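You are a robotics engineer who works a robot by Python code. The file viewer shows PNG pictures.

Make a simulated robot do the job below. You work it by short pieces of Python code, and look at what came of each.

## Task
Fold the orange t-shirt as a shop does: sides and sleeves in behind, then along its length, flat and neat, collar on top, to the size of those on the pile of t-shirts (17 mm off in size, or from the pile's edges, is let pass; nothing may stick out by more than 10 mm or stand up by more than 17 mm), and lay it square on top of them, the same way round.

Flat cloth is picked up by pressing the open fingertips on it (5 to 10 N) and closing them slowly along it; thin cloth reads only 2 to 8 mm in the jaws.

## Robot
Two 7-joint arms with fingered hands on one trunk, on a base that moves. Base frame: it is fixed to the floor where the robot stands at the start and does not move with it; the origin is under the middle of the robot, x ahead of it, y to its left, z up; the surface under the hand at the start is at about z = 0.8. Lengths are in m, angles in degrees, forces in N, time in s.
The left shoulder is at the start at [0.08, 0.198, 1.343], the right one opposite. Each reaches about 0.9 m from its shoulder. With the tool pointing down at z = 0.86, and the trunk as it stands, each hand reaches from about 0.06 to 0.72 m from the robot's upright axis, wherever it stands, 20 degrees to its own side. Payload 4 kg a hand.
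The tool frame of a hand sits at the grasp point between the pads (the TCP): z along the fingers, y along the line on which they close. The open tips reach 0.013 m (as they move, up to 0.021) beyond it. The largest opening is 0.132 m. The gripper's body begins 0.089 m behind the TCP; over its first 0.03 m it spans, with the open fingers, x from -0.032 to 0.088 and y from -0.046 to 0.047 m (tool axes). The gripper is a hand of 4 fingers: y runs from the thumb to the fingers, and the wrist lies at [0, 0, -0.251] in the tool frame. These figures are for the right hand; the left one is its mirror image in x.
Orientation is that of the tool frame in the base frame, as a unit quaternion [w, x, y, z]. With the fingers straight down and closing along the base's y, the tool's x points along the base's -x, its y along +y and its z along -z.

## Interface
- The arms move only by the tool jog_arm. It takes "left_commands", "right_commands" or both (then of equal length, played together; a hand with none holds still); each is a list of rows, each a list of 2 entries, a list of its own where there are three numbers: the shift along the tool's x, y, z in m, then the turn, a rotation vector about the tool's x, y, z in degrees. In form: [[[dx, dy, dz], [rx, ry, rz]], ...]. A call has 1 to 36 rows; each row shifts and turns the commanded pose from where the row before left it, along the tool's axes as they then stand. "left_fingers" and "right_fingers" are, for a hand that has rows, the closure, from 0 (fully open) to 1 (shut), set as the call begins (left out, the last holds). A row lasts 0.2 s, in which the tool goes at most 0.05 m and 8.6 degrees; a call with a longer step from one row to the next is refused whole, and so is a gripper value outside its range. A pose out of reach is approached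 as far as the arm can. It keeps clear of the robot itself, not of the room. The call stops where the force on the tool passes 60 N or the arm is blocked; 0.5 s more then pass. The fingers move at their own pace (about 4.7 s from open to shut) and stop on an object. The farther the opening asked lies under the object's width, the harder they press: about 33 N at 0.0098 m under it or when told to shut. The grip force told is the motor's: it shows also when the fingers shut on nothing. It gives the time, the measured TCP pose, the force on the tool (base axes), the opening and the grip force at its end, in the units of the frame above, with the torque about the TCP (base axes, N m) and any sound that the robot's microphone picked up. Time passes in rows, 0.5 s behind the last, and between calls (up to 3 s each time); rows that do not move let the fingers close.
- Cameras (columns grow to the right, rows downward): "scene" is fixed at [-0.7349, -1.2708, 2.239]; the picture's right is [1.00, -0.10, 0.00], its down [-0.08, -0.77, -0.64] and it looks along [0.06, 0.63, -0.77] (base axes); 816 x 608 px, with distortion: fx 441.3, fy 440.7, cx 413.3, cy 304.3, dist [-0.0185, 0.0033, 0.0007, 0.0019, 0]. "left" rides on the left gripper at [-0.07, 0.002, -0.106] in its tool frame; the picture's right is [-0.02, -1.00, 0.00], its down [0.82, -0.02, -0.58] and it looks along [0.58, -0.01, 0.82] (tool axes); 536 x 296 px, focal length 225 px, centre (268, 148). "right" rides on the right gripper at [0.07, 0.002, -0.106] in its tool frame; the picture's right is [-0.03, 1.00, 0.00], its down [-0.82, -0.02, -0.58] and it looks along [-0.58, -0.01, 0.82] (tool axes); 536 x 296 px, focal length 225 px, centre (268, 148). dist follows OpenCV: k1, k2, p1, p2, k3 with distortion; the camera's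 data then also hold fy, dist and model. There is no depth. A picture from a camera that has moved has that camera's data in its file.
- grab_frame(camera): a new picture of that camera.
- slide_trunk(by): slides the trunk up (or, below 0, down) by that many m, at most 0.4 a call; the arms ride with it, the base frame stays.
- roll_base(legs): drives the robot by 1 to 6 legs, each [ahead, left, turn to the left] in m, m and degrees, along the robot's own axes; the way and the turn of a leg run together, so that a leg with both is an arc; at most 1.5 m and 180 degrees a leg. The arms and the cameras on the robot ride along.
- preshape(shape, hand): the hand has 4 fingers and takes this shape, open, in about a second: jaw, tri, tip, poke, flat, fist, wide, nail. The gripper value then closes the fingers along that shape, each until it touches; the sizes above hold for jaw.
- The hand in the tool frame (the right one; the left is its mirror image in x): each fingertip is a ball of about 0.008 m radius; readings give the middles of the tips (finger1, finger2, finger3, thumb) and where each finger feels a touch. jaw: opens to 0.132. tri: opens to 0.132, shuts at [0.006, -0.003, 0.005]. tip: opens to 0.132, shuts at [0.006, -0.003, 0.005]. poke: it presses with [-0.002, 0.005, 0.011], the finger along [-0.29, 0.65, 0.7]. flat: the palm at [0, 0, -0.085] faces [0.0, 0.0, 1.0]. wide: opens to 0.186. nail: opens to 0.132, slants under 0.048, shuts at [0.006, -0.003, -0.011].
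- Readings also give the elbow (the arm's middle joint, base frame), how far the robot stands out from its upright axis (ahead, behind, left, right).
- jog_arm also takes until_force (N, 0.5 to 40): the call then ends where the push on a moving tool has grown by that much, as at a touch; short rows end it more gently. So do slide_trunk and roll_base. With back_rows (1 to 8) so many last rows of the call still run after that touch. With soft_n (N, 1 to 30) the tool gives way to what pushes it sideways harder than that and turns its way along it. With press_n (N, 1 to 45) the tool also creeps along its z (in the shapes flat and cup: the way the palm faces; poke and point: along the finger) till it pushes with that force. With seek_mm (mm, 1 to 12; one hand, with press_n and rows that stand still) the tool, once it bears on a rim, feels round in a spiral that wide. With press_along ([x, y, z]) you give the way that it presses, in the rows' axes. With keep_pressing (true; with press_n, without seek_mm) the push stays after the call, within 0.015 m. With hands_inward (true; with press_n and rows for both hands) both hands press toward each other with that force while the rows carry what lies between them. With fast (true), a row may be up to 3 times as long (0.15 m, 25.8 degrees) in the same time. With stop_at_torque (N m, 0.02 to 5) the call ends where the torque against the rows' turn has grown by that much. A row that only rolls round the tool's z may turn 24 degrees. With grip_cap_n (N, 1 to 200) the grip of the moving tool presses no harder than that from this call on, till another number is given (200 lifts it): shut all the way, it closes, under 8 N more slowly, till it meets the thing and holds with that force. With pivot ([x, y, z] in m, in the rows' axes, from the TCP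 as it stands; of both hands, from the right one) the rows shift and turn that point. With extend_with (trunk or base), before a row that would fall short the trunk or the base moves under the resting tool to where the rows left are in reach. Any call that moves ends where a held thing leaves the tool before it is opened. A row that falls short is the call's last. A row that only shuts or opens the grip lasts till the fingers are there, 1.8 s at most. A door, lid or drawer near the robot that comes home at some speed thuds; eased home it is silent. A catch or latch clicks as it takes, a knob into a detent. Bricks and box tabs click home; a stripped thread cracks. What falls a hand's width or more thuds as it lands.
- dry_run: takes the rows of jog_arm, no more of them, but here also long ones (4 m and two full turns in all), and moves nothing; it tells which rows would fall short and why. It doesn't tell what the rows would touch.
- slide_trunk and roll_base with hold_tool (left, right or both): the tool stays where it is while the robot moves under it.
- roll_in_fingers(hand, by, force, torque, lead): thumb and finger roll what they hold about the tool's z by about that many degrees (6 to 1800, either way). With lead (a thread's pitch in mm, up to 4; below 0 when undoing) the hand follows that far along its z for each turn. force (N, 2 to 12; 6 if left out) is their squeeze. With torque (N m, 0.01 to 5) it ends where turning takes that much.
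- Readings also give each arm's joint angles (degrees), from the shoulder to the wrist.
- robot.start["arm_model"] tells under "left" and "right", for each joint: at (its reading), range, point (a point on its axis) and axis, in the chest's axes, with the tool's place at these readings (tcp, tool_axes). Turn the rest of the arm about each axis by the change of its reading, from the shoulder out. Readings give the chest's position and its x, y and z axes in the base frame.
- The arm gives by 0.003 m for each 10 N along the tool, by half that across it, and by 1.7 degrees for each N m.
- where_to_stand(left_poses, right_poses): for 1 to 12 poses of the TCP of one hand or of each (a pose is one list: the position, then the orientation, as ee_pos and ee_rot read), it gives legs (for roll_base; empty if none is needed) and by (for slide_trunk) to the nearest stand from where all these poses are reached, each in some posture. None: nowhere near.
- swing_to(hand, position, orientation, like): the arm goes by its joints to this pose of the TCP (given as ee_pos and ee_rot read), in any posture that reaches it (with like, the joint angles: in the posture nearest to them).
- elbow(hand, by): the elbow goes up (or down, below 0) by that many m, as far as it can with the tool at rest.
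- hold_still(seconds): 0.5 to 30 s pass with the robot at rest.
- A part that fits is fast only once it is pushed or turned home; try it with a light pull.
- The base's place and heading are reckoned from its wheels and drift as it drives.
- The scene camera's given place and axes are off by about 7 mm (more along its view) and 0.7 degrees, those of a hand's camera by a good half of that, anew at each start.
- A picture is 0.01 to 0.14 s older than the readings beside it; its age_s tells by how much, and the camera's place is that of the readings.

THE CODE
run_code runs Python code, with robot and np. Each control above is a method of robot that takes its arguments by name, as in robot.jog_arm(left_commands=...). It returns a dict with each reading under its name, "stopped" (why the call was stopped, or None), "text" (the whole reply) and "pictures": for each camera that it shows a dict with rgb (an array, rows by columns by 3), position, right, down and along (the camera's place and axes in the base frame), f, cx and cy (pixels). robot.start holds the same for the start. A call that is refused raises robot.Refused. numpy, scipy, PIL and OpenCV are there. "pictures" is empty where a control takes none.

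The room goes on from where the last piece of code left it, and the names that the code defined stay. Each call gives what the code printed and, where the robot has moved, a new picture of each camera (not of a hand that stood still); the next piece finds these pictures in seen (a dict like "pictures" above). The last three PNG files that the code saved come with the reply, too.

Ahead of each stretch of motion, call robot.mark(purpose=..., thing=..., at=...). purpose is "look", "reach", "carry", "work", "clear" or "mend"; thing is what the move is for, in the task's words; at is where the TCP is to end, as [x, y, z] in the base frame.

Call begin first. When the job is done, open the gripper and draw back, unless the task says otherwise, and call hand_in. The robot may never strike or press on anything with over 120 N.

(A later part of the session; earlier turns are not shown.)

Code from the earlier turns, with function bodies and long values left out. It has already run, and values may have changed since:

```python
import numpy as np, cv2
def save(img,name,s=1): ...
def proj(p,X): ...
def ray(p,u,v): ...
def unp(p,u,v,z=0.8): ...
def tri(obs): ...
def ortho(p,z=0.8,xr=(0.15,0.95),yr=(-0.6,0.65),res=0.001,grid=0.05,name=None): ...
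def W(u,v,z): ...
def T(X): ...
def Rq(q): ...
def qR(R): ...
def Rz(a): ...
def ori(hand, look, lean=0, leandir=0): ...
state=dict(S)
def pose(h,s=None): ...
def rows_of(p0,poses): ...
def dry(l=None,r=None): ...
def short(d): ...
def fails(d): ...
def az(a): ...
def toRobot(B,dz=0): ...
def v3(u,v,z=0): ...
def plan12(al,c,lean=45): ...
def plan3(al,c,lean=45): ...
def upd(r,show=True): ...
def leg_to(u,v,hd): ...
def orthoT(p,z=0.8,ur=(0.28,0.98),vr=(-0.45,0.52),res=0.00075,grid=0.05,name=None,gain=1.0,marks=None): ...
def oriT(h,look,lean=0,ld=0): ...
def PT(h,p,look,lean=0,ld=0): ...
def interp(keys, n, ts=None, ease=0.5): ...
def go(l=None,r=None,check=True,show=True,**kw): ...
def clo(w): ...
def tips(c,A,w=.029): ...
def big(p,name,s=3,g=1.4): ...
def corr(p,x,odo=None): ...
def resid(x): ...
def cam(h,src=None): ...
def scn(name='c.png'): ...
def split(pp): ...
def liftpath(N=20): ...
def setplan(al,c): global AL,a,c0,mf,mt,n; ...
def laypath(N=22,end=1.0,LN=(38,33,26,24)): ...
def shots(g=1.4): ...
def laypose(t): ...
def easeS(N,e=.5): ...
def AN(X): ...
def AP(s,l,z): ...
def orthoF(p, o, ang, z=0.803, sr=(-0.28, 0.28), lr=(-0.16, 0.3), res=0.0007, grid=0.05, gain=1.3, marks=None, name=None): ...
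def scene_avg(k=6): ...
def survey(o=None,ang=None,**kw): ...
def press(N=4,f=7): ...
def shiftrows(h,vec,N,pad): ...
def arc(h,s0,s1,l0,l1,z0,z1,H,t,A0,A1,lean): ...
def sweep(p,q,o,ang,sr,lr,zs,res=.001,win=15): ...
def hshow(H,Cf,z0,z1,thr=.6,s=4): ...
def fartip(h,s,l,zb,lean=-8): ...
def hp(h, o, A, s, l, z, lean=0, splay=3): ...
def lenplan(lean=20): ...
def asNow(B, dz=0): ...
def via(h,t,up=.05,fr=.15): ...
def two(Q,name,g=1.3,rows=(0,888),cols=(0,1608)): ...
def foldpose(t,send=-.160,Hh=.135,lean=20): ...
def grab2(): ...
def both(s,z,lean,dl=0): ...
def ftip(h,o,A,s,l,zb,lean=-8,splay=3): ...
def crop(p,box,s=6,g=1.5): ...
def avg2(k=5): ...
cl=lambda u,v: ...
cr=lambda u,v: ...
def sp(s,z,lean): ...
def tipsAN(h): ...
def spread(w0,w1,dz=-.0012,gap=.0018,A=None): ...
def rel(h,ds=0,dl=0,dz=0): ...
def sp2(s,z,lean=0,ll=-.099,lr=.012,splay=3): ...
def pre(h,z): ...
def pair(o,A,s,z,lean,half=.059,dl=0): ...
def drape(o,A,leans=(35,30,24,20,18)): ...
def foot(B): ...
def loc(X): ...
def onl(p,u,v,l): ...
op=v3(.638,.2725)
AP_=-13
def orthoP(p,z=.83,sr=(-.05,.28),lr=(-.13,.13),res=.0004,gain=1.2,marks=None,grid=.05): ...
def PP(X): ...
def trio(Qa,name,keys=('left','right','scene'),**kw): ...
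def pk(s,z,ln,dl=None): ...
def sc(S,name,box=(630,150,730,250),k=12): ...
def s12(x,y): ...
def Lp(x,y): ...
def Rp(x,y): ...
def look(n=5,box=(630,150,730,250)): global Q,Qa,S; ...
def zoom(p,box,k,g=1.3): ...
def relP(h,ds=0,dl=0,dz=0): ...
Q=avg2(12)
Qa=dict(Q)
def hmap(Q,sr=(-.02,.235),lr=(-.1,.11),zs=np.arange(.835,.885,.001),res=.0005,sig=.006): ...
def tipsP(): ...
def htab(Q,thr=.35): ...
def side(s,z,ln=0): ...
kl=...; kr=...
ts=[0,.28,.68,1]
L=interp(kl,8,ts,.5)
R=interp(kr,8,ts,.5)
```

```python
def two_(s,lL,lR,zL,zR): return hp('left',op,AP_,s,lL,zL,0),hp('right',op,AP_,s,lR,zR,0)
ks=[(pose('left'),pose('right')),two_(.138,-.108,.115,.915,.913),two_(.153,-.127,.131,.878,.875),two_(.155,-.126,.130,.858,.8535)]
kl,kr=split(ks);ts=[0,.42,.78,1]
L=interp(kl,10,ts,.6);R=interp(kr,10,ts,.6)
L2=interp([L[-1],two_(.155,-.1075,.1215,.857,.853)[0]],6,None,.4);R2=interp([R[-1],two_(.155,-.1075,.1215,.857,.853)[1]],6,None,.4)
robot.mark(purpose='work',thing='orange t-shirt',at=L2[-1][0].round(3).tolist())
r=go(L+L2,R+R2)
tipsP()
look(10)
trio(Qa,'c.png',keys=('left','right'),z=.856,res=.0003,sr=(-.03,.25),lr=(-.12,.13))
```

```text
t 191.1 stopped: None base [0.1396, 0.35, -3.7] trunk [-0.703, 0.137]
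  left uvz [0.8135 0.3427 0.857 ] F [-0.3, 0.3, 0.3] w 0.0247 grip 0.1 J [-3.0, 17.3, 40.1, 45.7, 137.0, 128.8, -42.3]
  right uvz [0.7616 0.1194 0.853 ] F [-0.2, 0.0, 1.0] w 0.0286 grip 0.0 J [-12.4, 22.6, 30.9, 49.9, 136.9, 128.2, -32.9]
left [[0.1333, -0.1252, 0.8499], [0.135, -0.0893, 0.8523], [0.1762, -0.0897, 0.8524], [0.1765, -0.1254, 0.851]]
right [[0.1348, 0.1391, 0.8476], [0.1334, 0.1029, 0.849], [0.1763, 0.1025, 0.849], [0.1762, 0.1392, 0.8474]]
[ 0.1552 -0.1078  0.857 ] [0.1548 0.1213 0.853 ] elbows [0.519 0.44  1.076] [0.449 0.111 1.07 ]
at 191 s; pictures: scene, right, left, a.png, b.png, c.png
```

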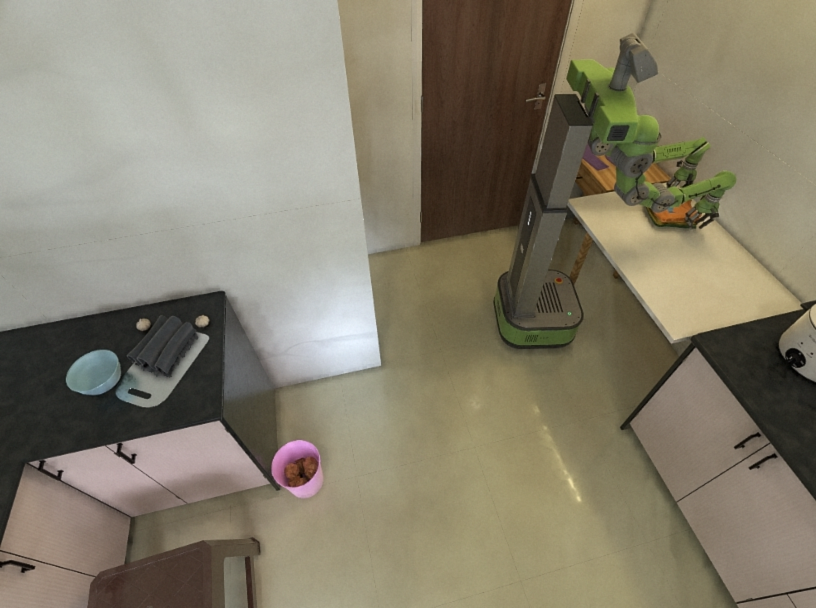

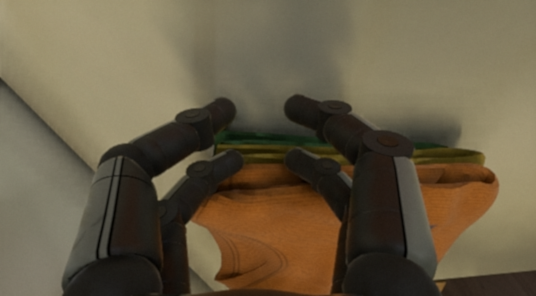

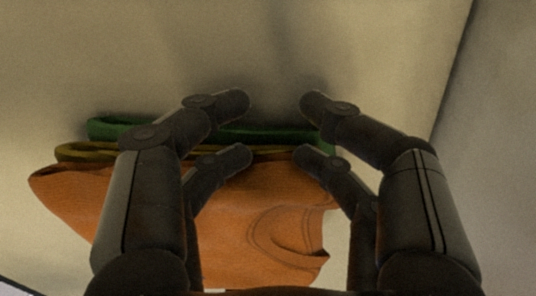

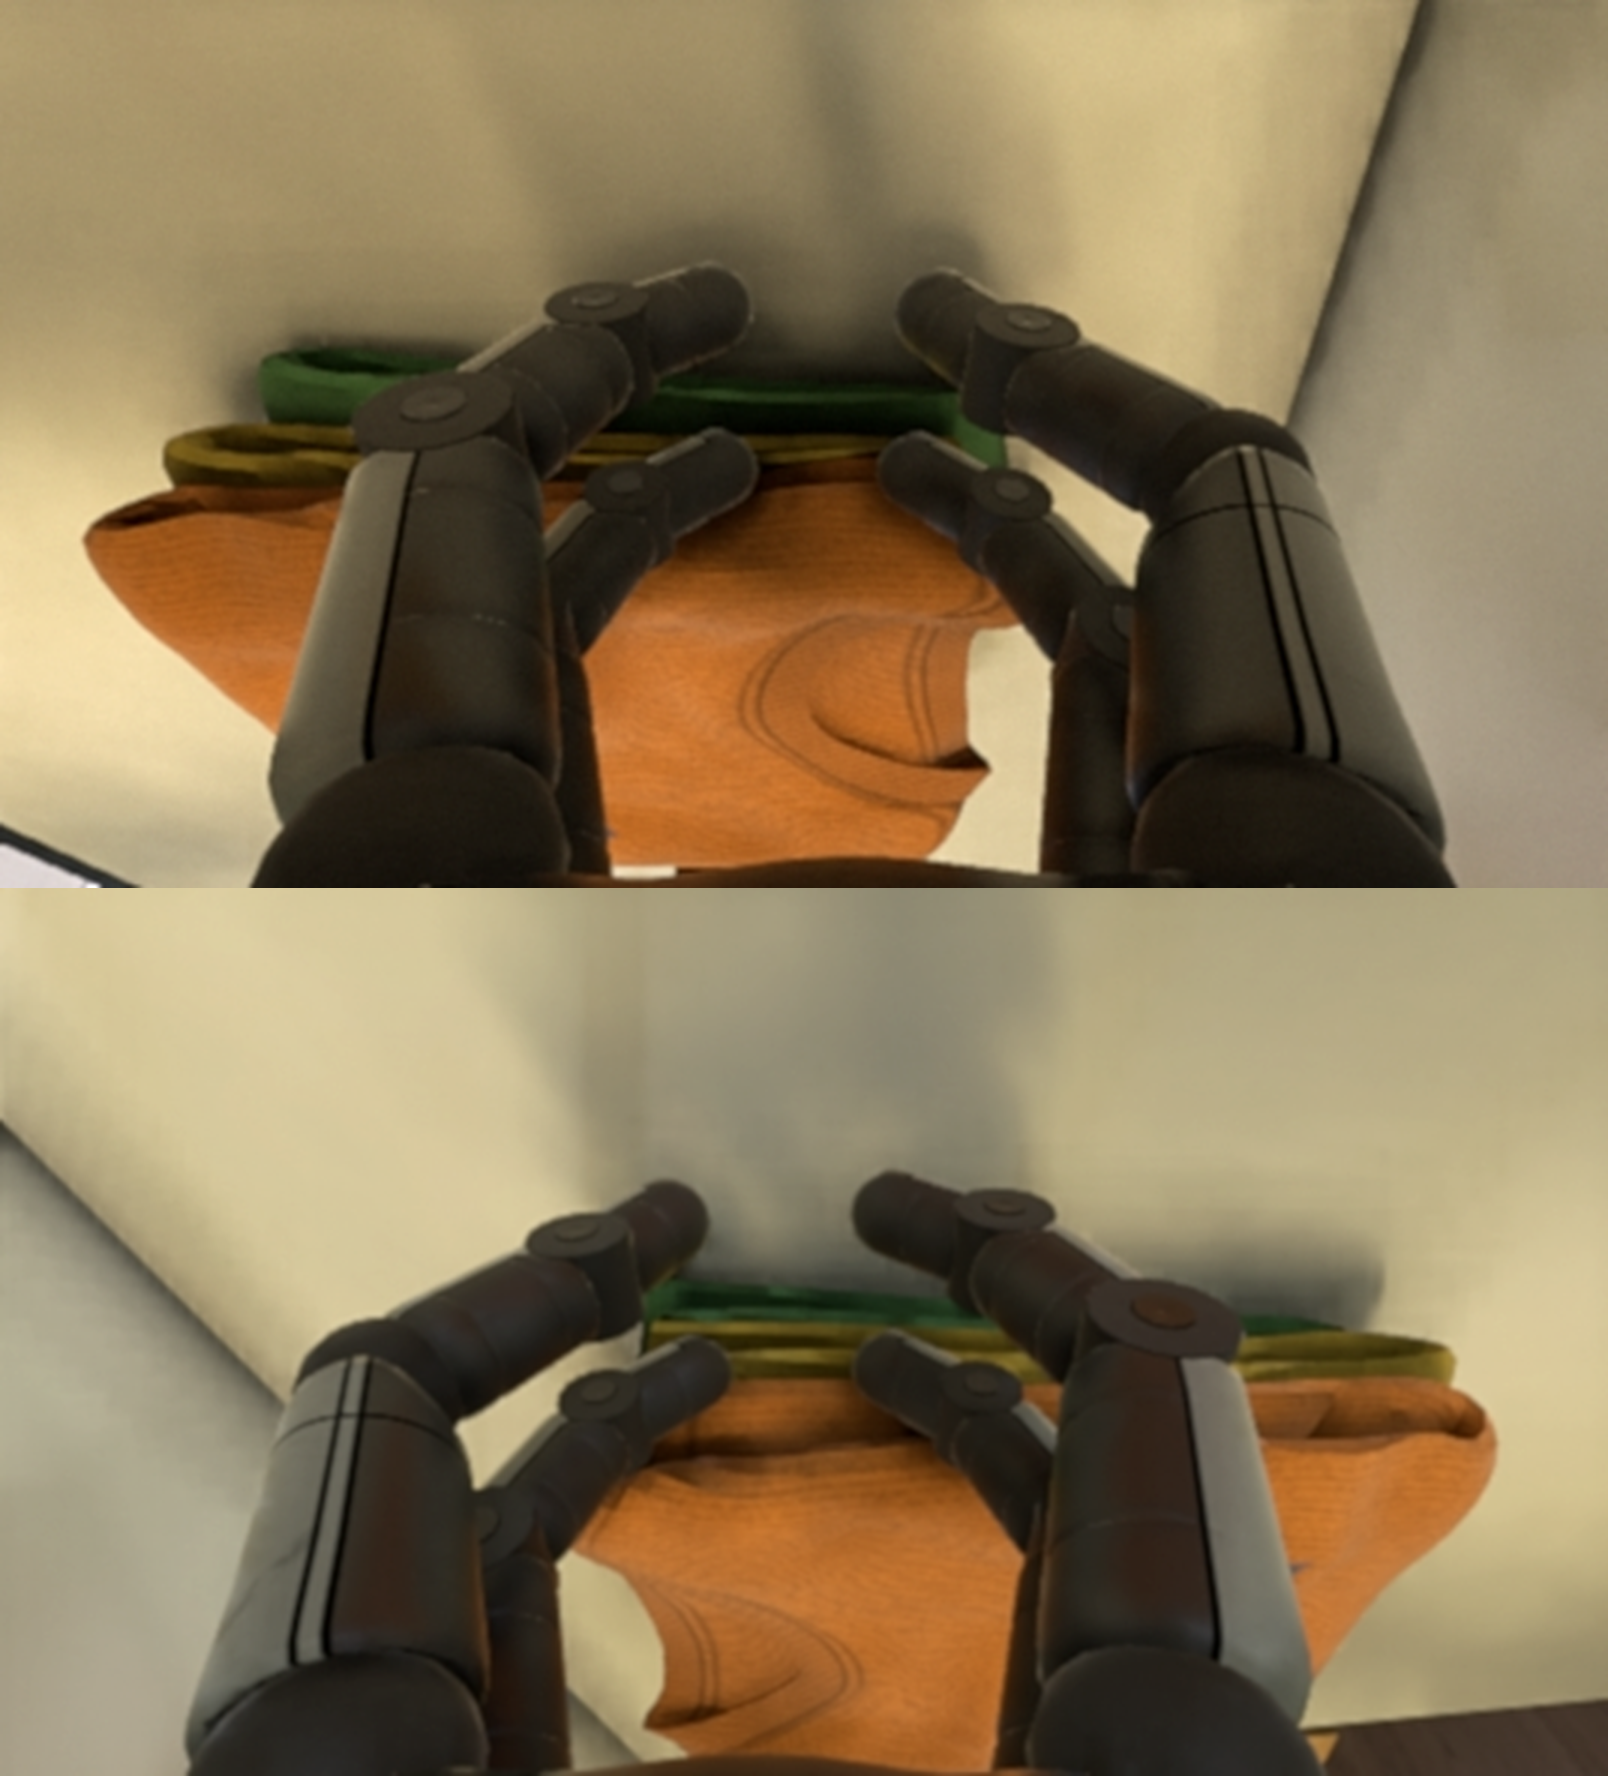

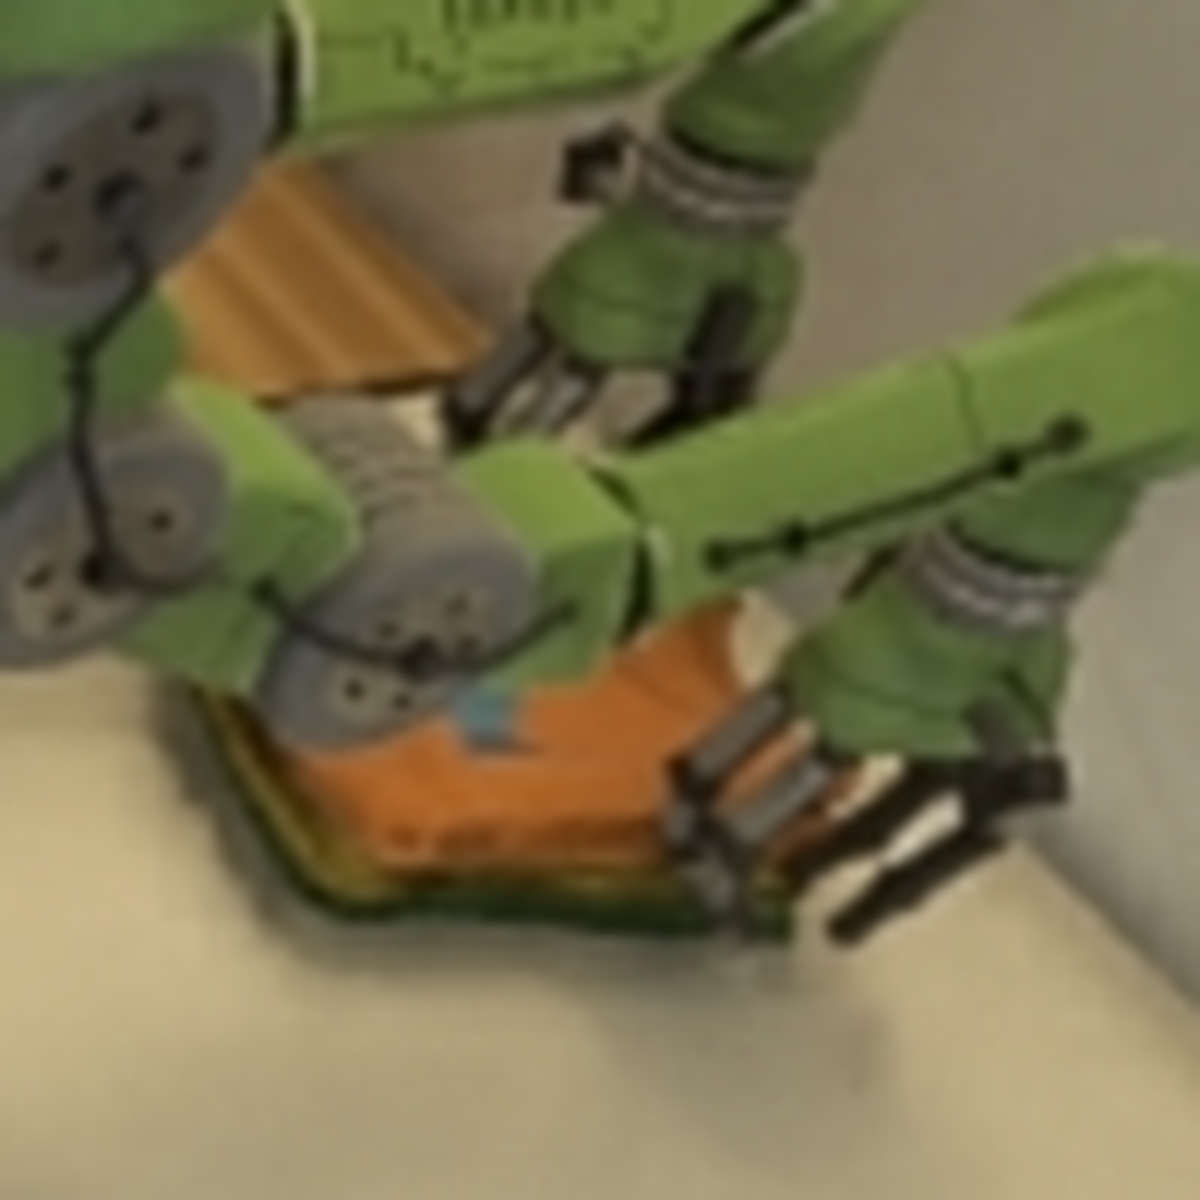

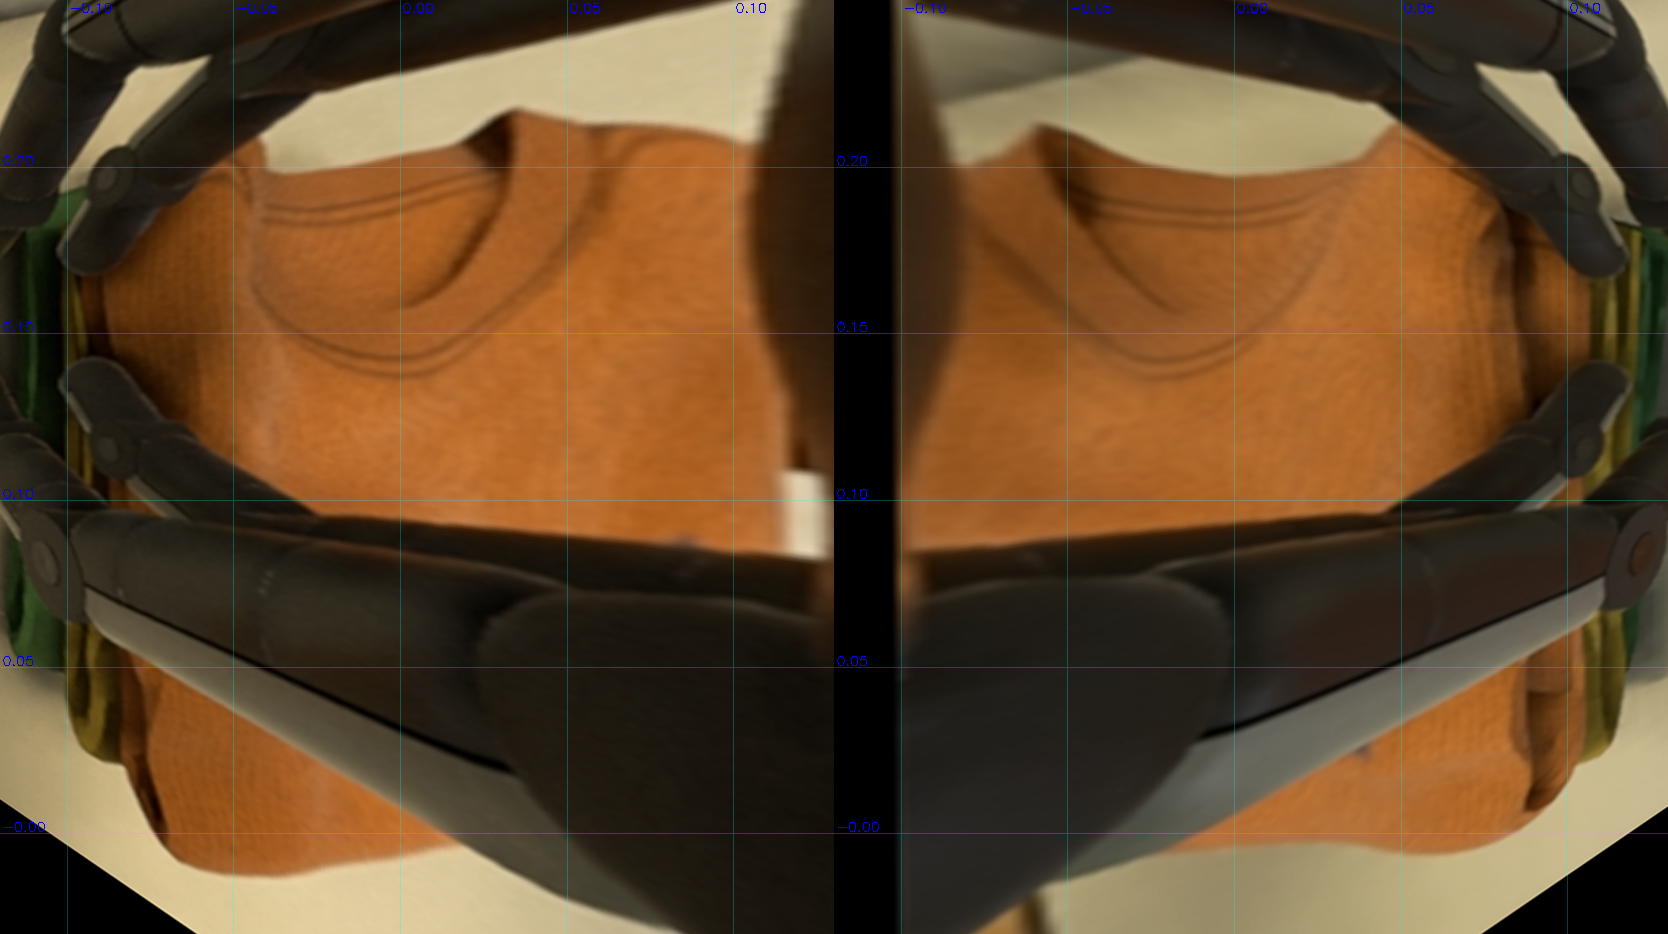

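```python
p_,Q_=relP('right',0,-.0075,-.0015)
tgt=(p_,Rz(2.5)@Q_)
print([PP(tgt[0]+tgt[1]@np.array(t)).tolist() for t in state['right_fingertips']])
R=interp([pose('right'),tgt],4,None,.4)
robot.mark(purpose='work',thing='orange t-shirt',at=R[-1][0].round(3).tolist())
r=go(None,R)
tipsP()
look(10)
trio(Qa,'c.png',keys=('left','right'),z=.856,res=.0003,sr=(-.03,.25),lr=(-.12,.13))
```

```text
[[0.1356, 0.1325, 0.8461], [0.1327, 0.0964, 0.8475], [0.1755, 0.0941, 0.8475], [0.1769, 0.1307, 0.8459]]
t 192.1 stopped: None base [0.1396, 0.35, -3.7] trunk [-0.703, 0.137]
  left uvz [0.8133 0.3426 0.8571] F [-0.4, 0.4, 0.5] w 0.0247 grip 0.0 J [-3.0, 17.3, 40.1, 45.6, 137.0, 128.8, -42.3]
  right uvz [0.7637 0.1266 0.8523] F [-0.3, -0.8, 2.2] w 0.026 grip 0.0 J [-13.1, 23.4, 30.4, 49.1, 137.3, 127.5, -34.1]
left [[0.1331, -0.1251, 0.85], [0.1348, -0.0892, 0.8524], [0.176, -0.0896, 0.8525], [0.1763, -0.1253, 0.8511]]
right [[0.136, 0.1325, 0.8469], [0.1332, 0.0964, 0.8483], [0.1763, 0.0949, 0.8479], [0.1769, 0.131, 0.8462]]
[ 0.155  -0.1077  0.8571] [0.1553 0.1139 0.8523] elbows [0.519 0.44  1.076] [0.451 0.114 1.072]
at 192 s; pictures: scene, right, a.png, b.png, c.png
```

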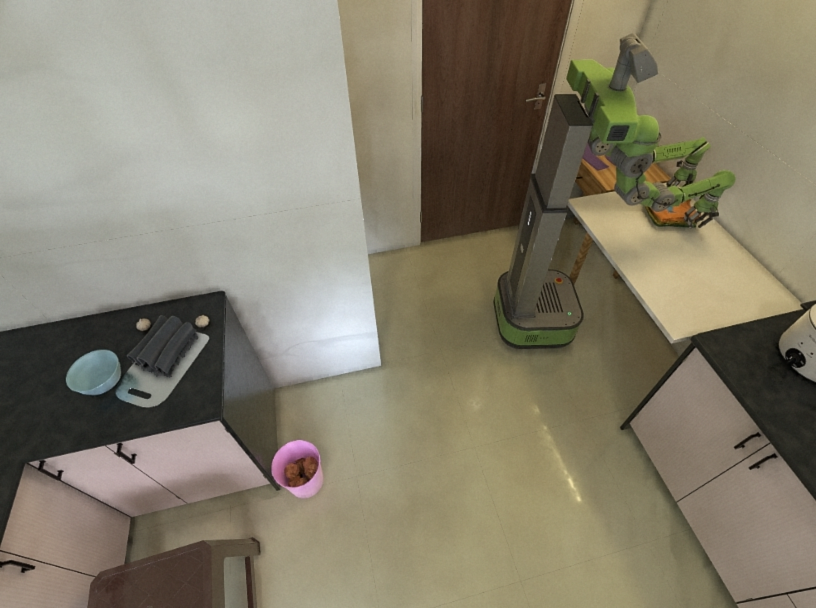

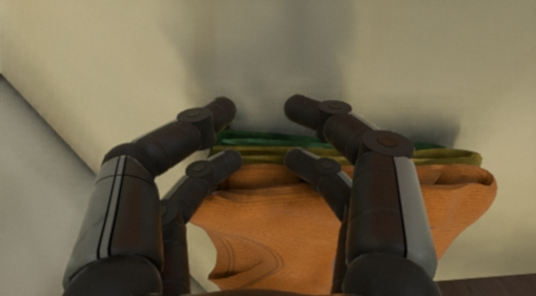

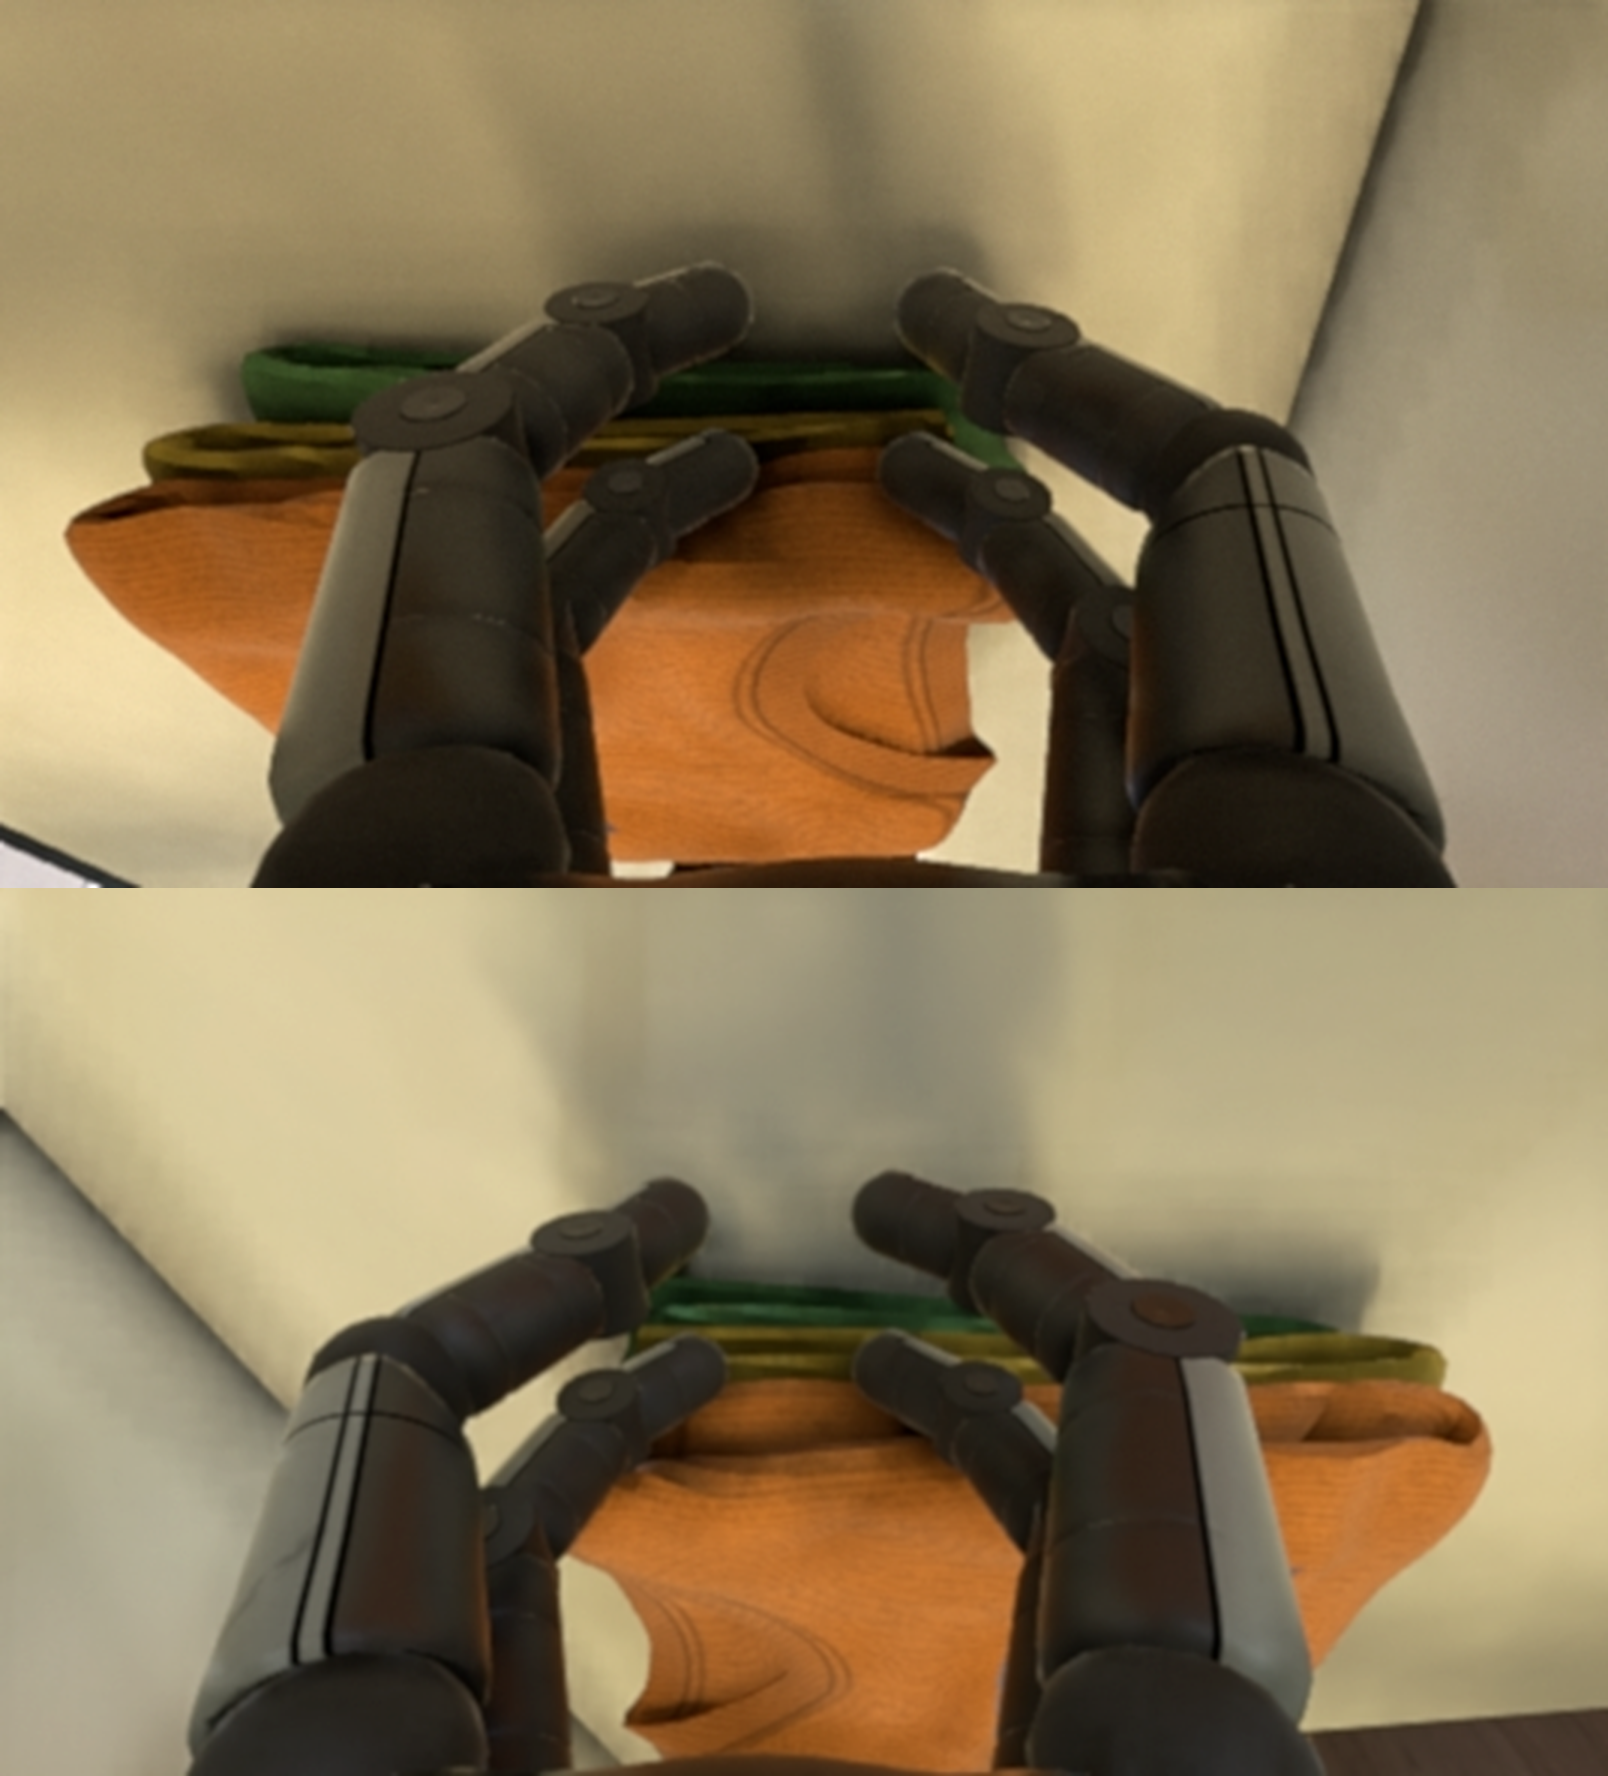

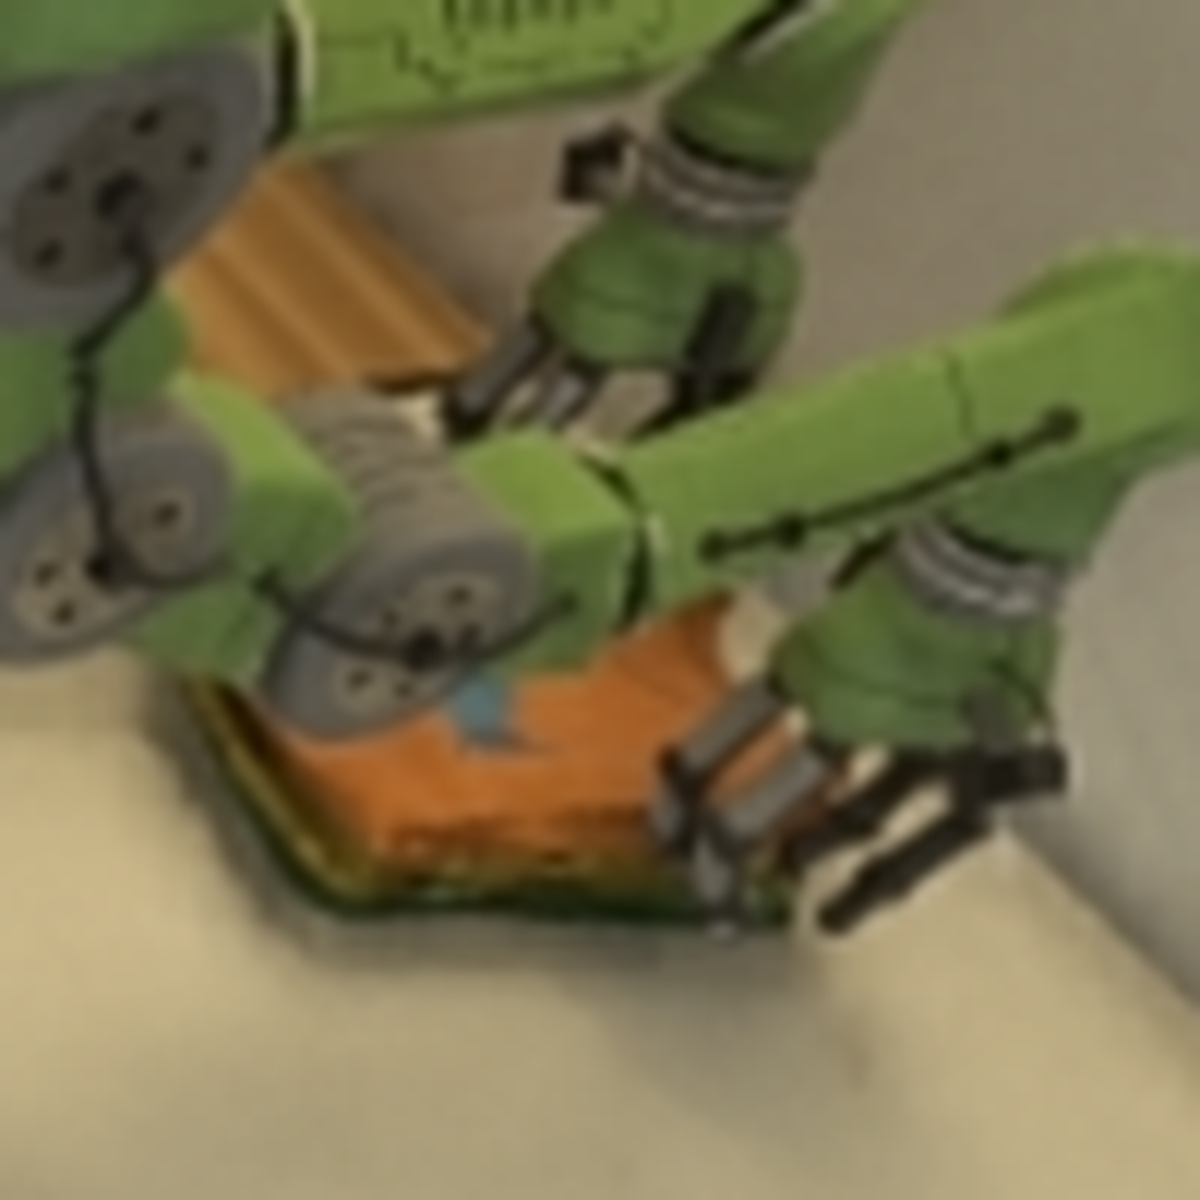

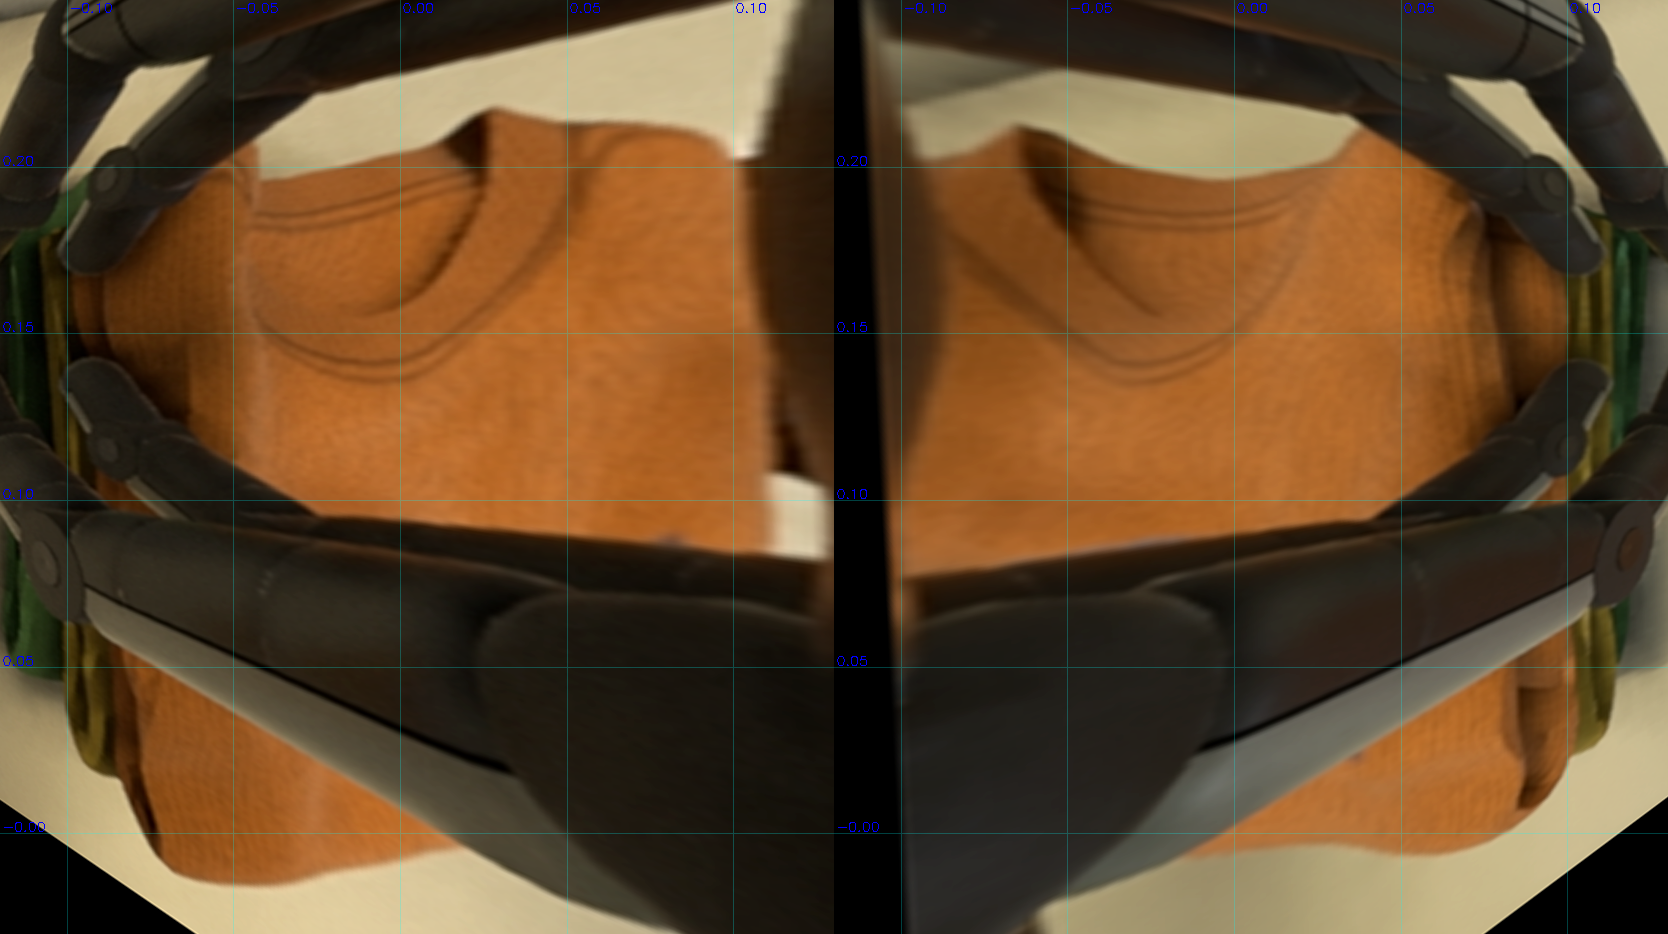

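```python
ks=[(pose('left'),pose('right')),(relP('left',0,-.016,.002),relP('right',0,.012,.003)),(relP('left',0,-.018,.03),relP('right',0,.014,.034)),two_(.135,-.098,.098,.93,.93),two_(.115,-.062,.062,.955,.955)]
kl,kr=split(ks);ts=[0,.2,.42,.72,1]
L=interp(kl,12,ts,.4);R=interp(kr,12,ts,.4)
robot.mark(purpose='clear',thing='orange t-shirt',at=R[-1][0].round(3).tolist())
r=go(L,R)
look(14)
htab(Q)
trio(Qa,'c.png',keys=('left','right'),z=.860,res=.0003,sr=(-.03,.25),lr=(-.115,.115))
print(PP(Q['left']['position']),PP(Q['right']['position']))
```

```text
t 195.2 stopped: None base [0.1396, 0.35, -3.7] trunk [-0.703, 0.137]
  left uvz [0.7638 0.3066 0.9544] F [0.4, -1.3, 0.3] w 0.0247 grip 0.1 J [-9.1, 6.3, 64.8, 44.2, 119.0, 152.3, -53.4]
  right uvz [0.7357 0.1863 0.9543] F [-0.4, 0.4, 0.1] w 0.0263 grip 0.1 J [-19.9, 15.6, 52.7, 47.6, 118.6, 153.0, -43.3]
[ 0.1149 -0.0615  0.9544] [0.1146 0.062  0.9543] elbows [0.492 0.427 1.109] [0.441 0.14  1.106]
 0.230   .   .   .   .   .   .   .   .   .   .   .   .   .   .   .   .   .   .   .   .   .
 0.215   .   .   .   .   .   .   .   .   .   .   .   .   .   .   .   .   .   .   .   .   .
 0.200   .   .   .   .   .  44   .   .   .   .   .   .  46  46   .   .   .   .   .   .   .
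 0.185   .   .   .   .   .  44  40   .   .   .   .   .  46   .   .   .   .   .   .   .   .
 0.170  56   .  70   .   .   .   .   .   .  60   .   .   .   .  76  76  50  42  42   .   .
 0.155  58  67   .  69   .   .   .   .   .  62  62   .   .   .  63  77   .  60  51   .   .
 0.140  58   .   .   .   .  61  59   .  65  63  62  62  62  63  63  64  66  61   .   .   .
 0.125   .   .   .   .  64  63  63  62  62  61  60  61  62  62  63  64   .  60  60   .   .
 0.110   .   .  71   .  64  63  68  61  61  60  60  61  61  62  63  67   .  60  60   .   .
 0.095   .   .   .   .   .   .  79  69  69  61  59  60  47  35  65  71  72  60  60   .   .
 0.080   .  60   .  71   .   .   .   .  53  72  59   .   .   .   .  70  70  59   .   .   .
 0.065   .   .   .   .   .   .   .   .   .  83   .   .   .   .   .  70   .  57   .   .   .
 0.050   .   .   .   .   .   .   .   .   .  83   .   .   .   .   .   .   .   .   .   .   .
 0.035   .   .   .   .   .   .   .   .   .   .   .   .   .   .   .   .   .   .   .   .   .
 0.020   .   .   .   .  46  70   .   .   .   .   .   .   .   .   .   .   .   .   .   .   .
 0.005   .   .   .   .   .   .   .   .   .   .   .   .   .   .   .   .   .   .   .   .   .
-0.010   .   .   .   .   .   .   .   .   .   .   .   .   .   .   .   .   .   .   .   .   .
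       -90 -80 -70 -60 -50 -40 -30 -20 -10   0  10  20  30  40  50  60  70  80  90 100 110
[ 0.1083 -0.1357  1.0598] [0.1091 0.1396 1.0603]
at 195 s; pictures: scene, right, left, a.png, b.png, c.png
```

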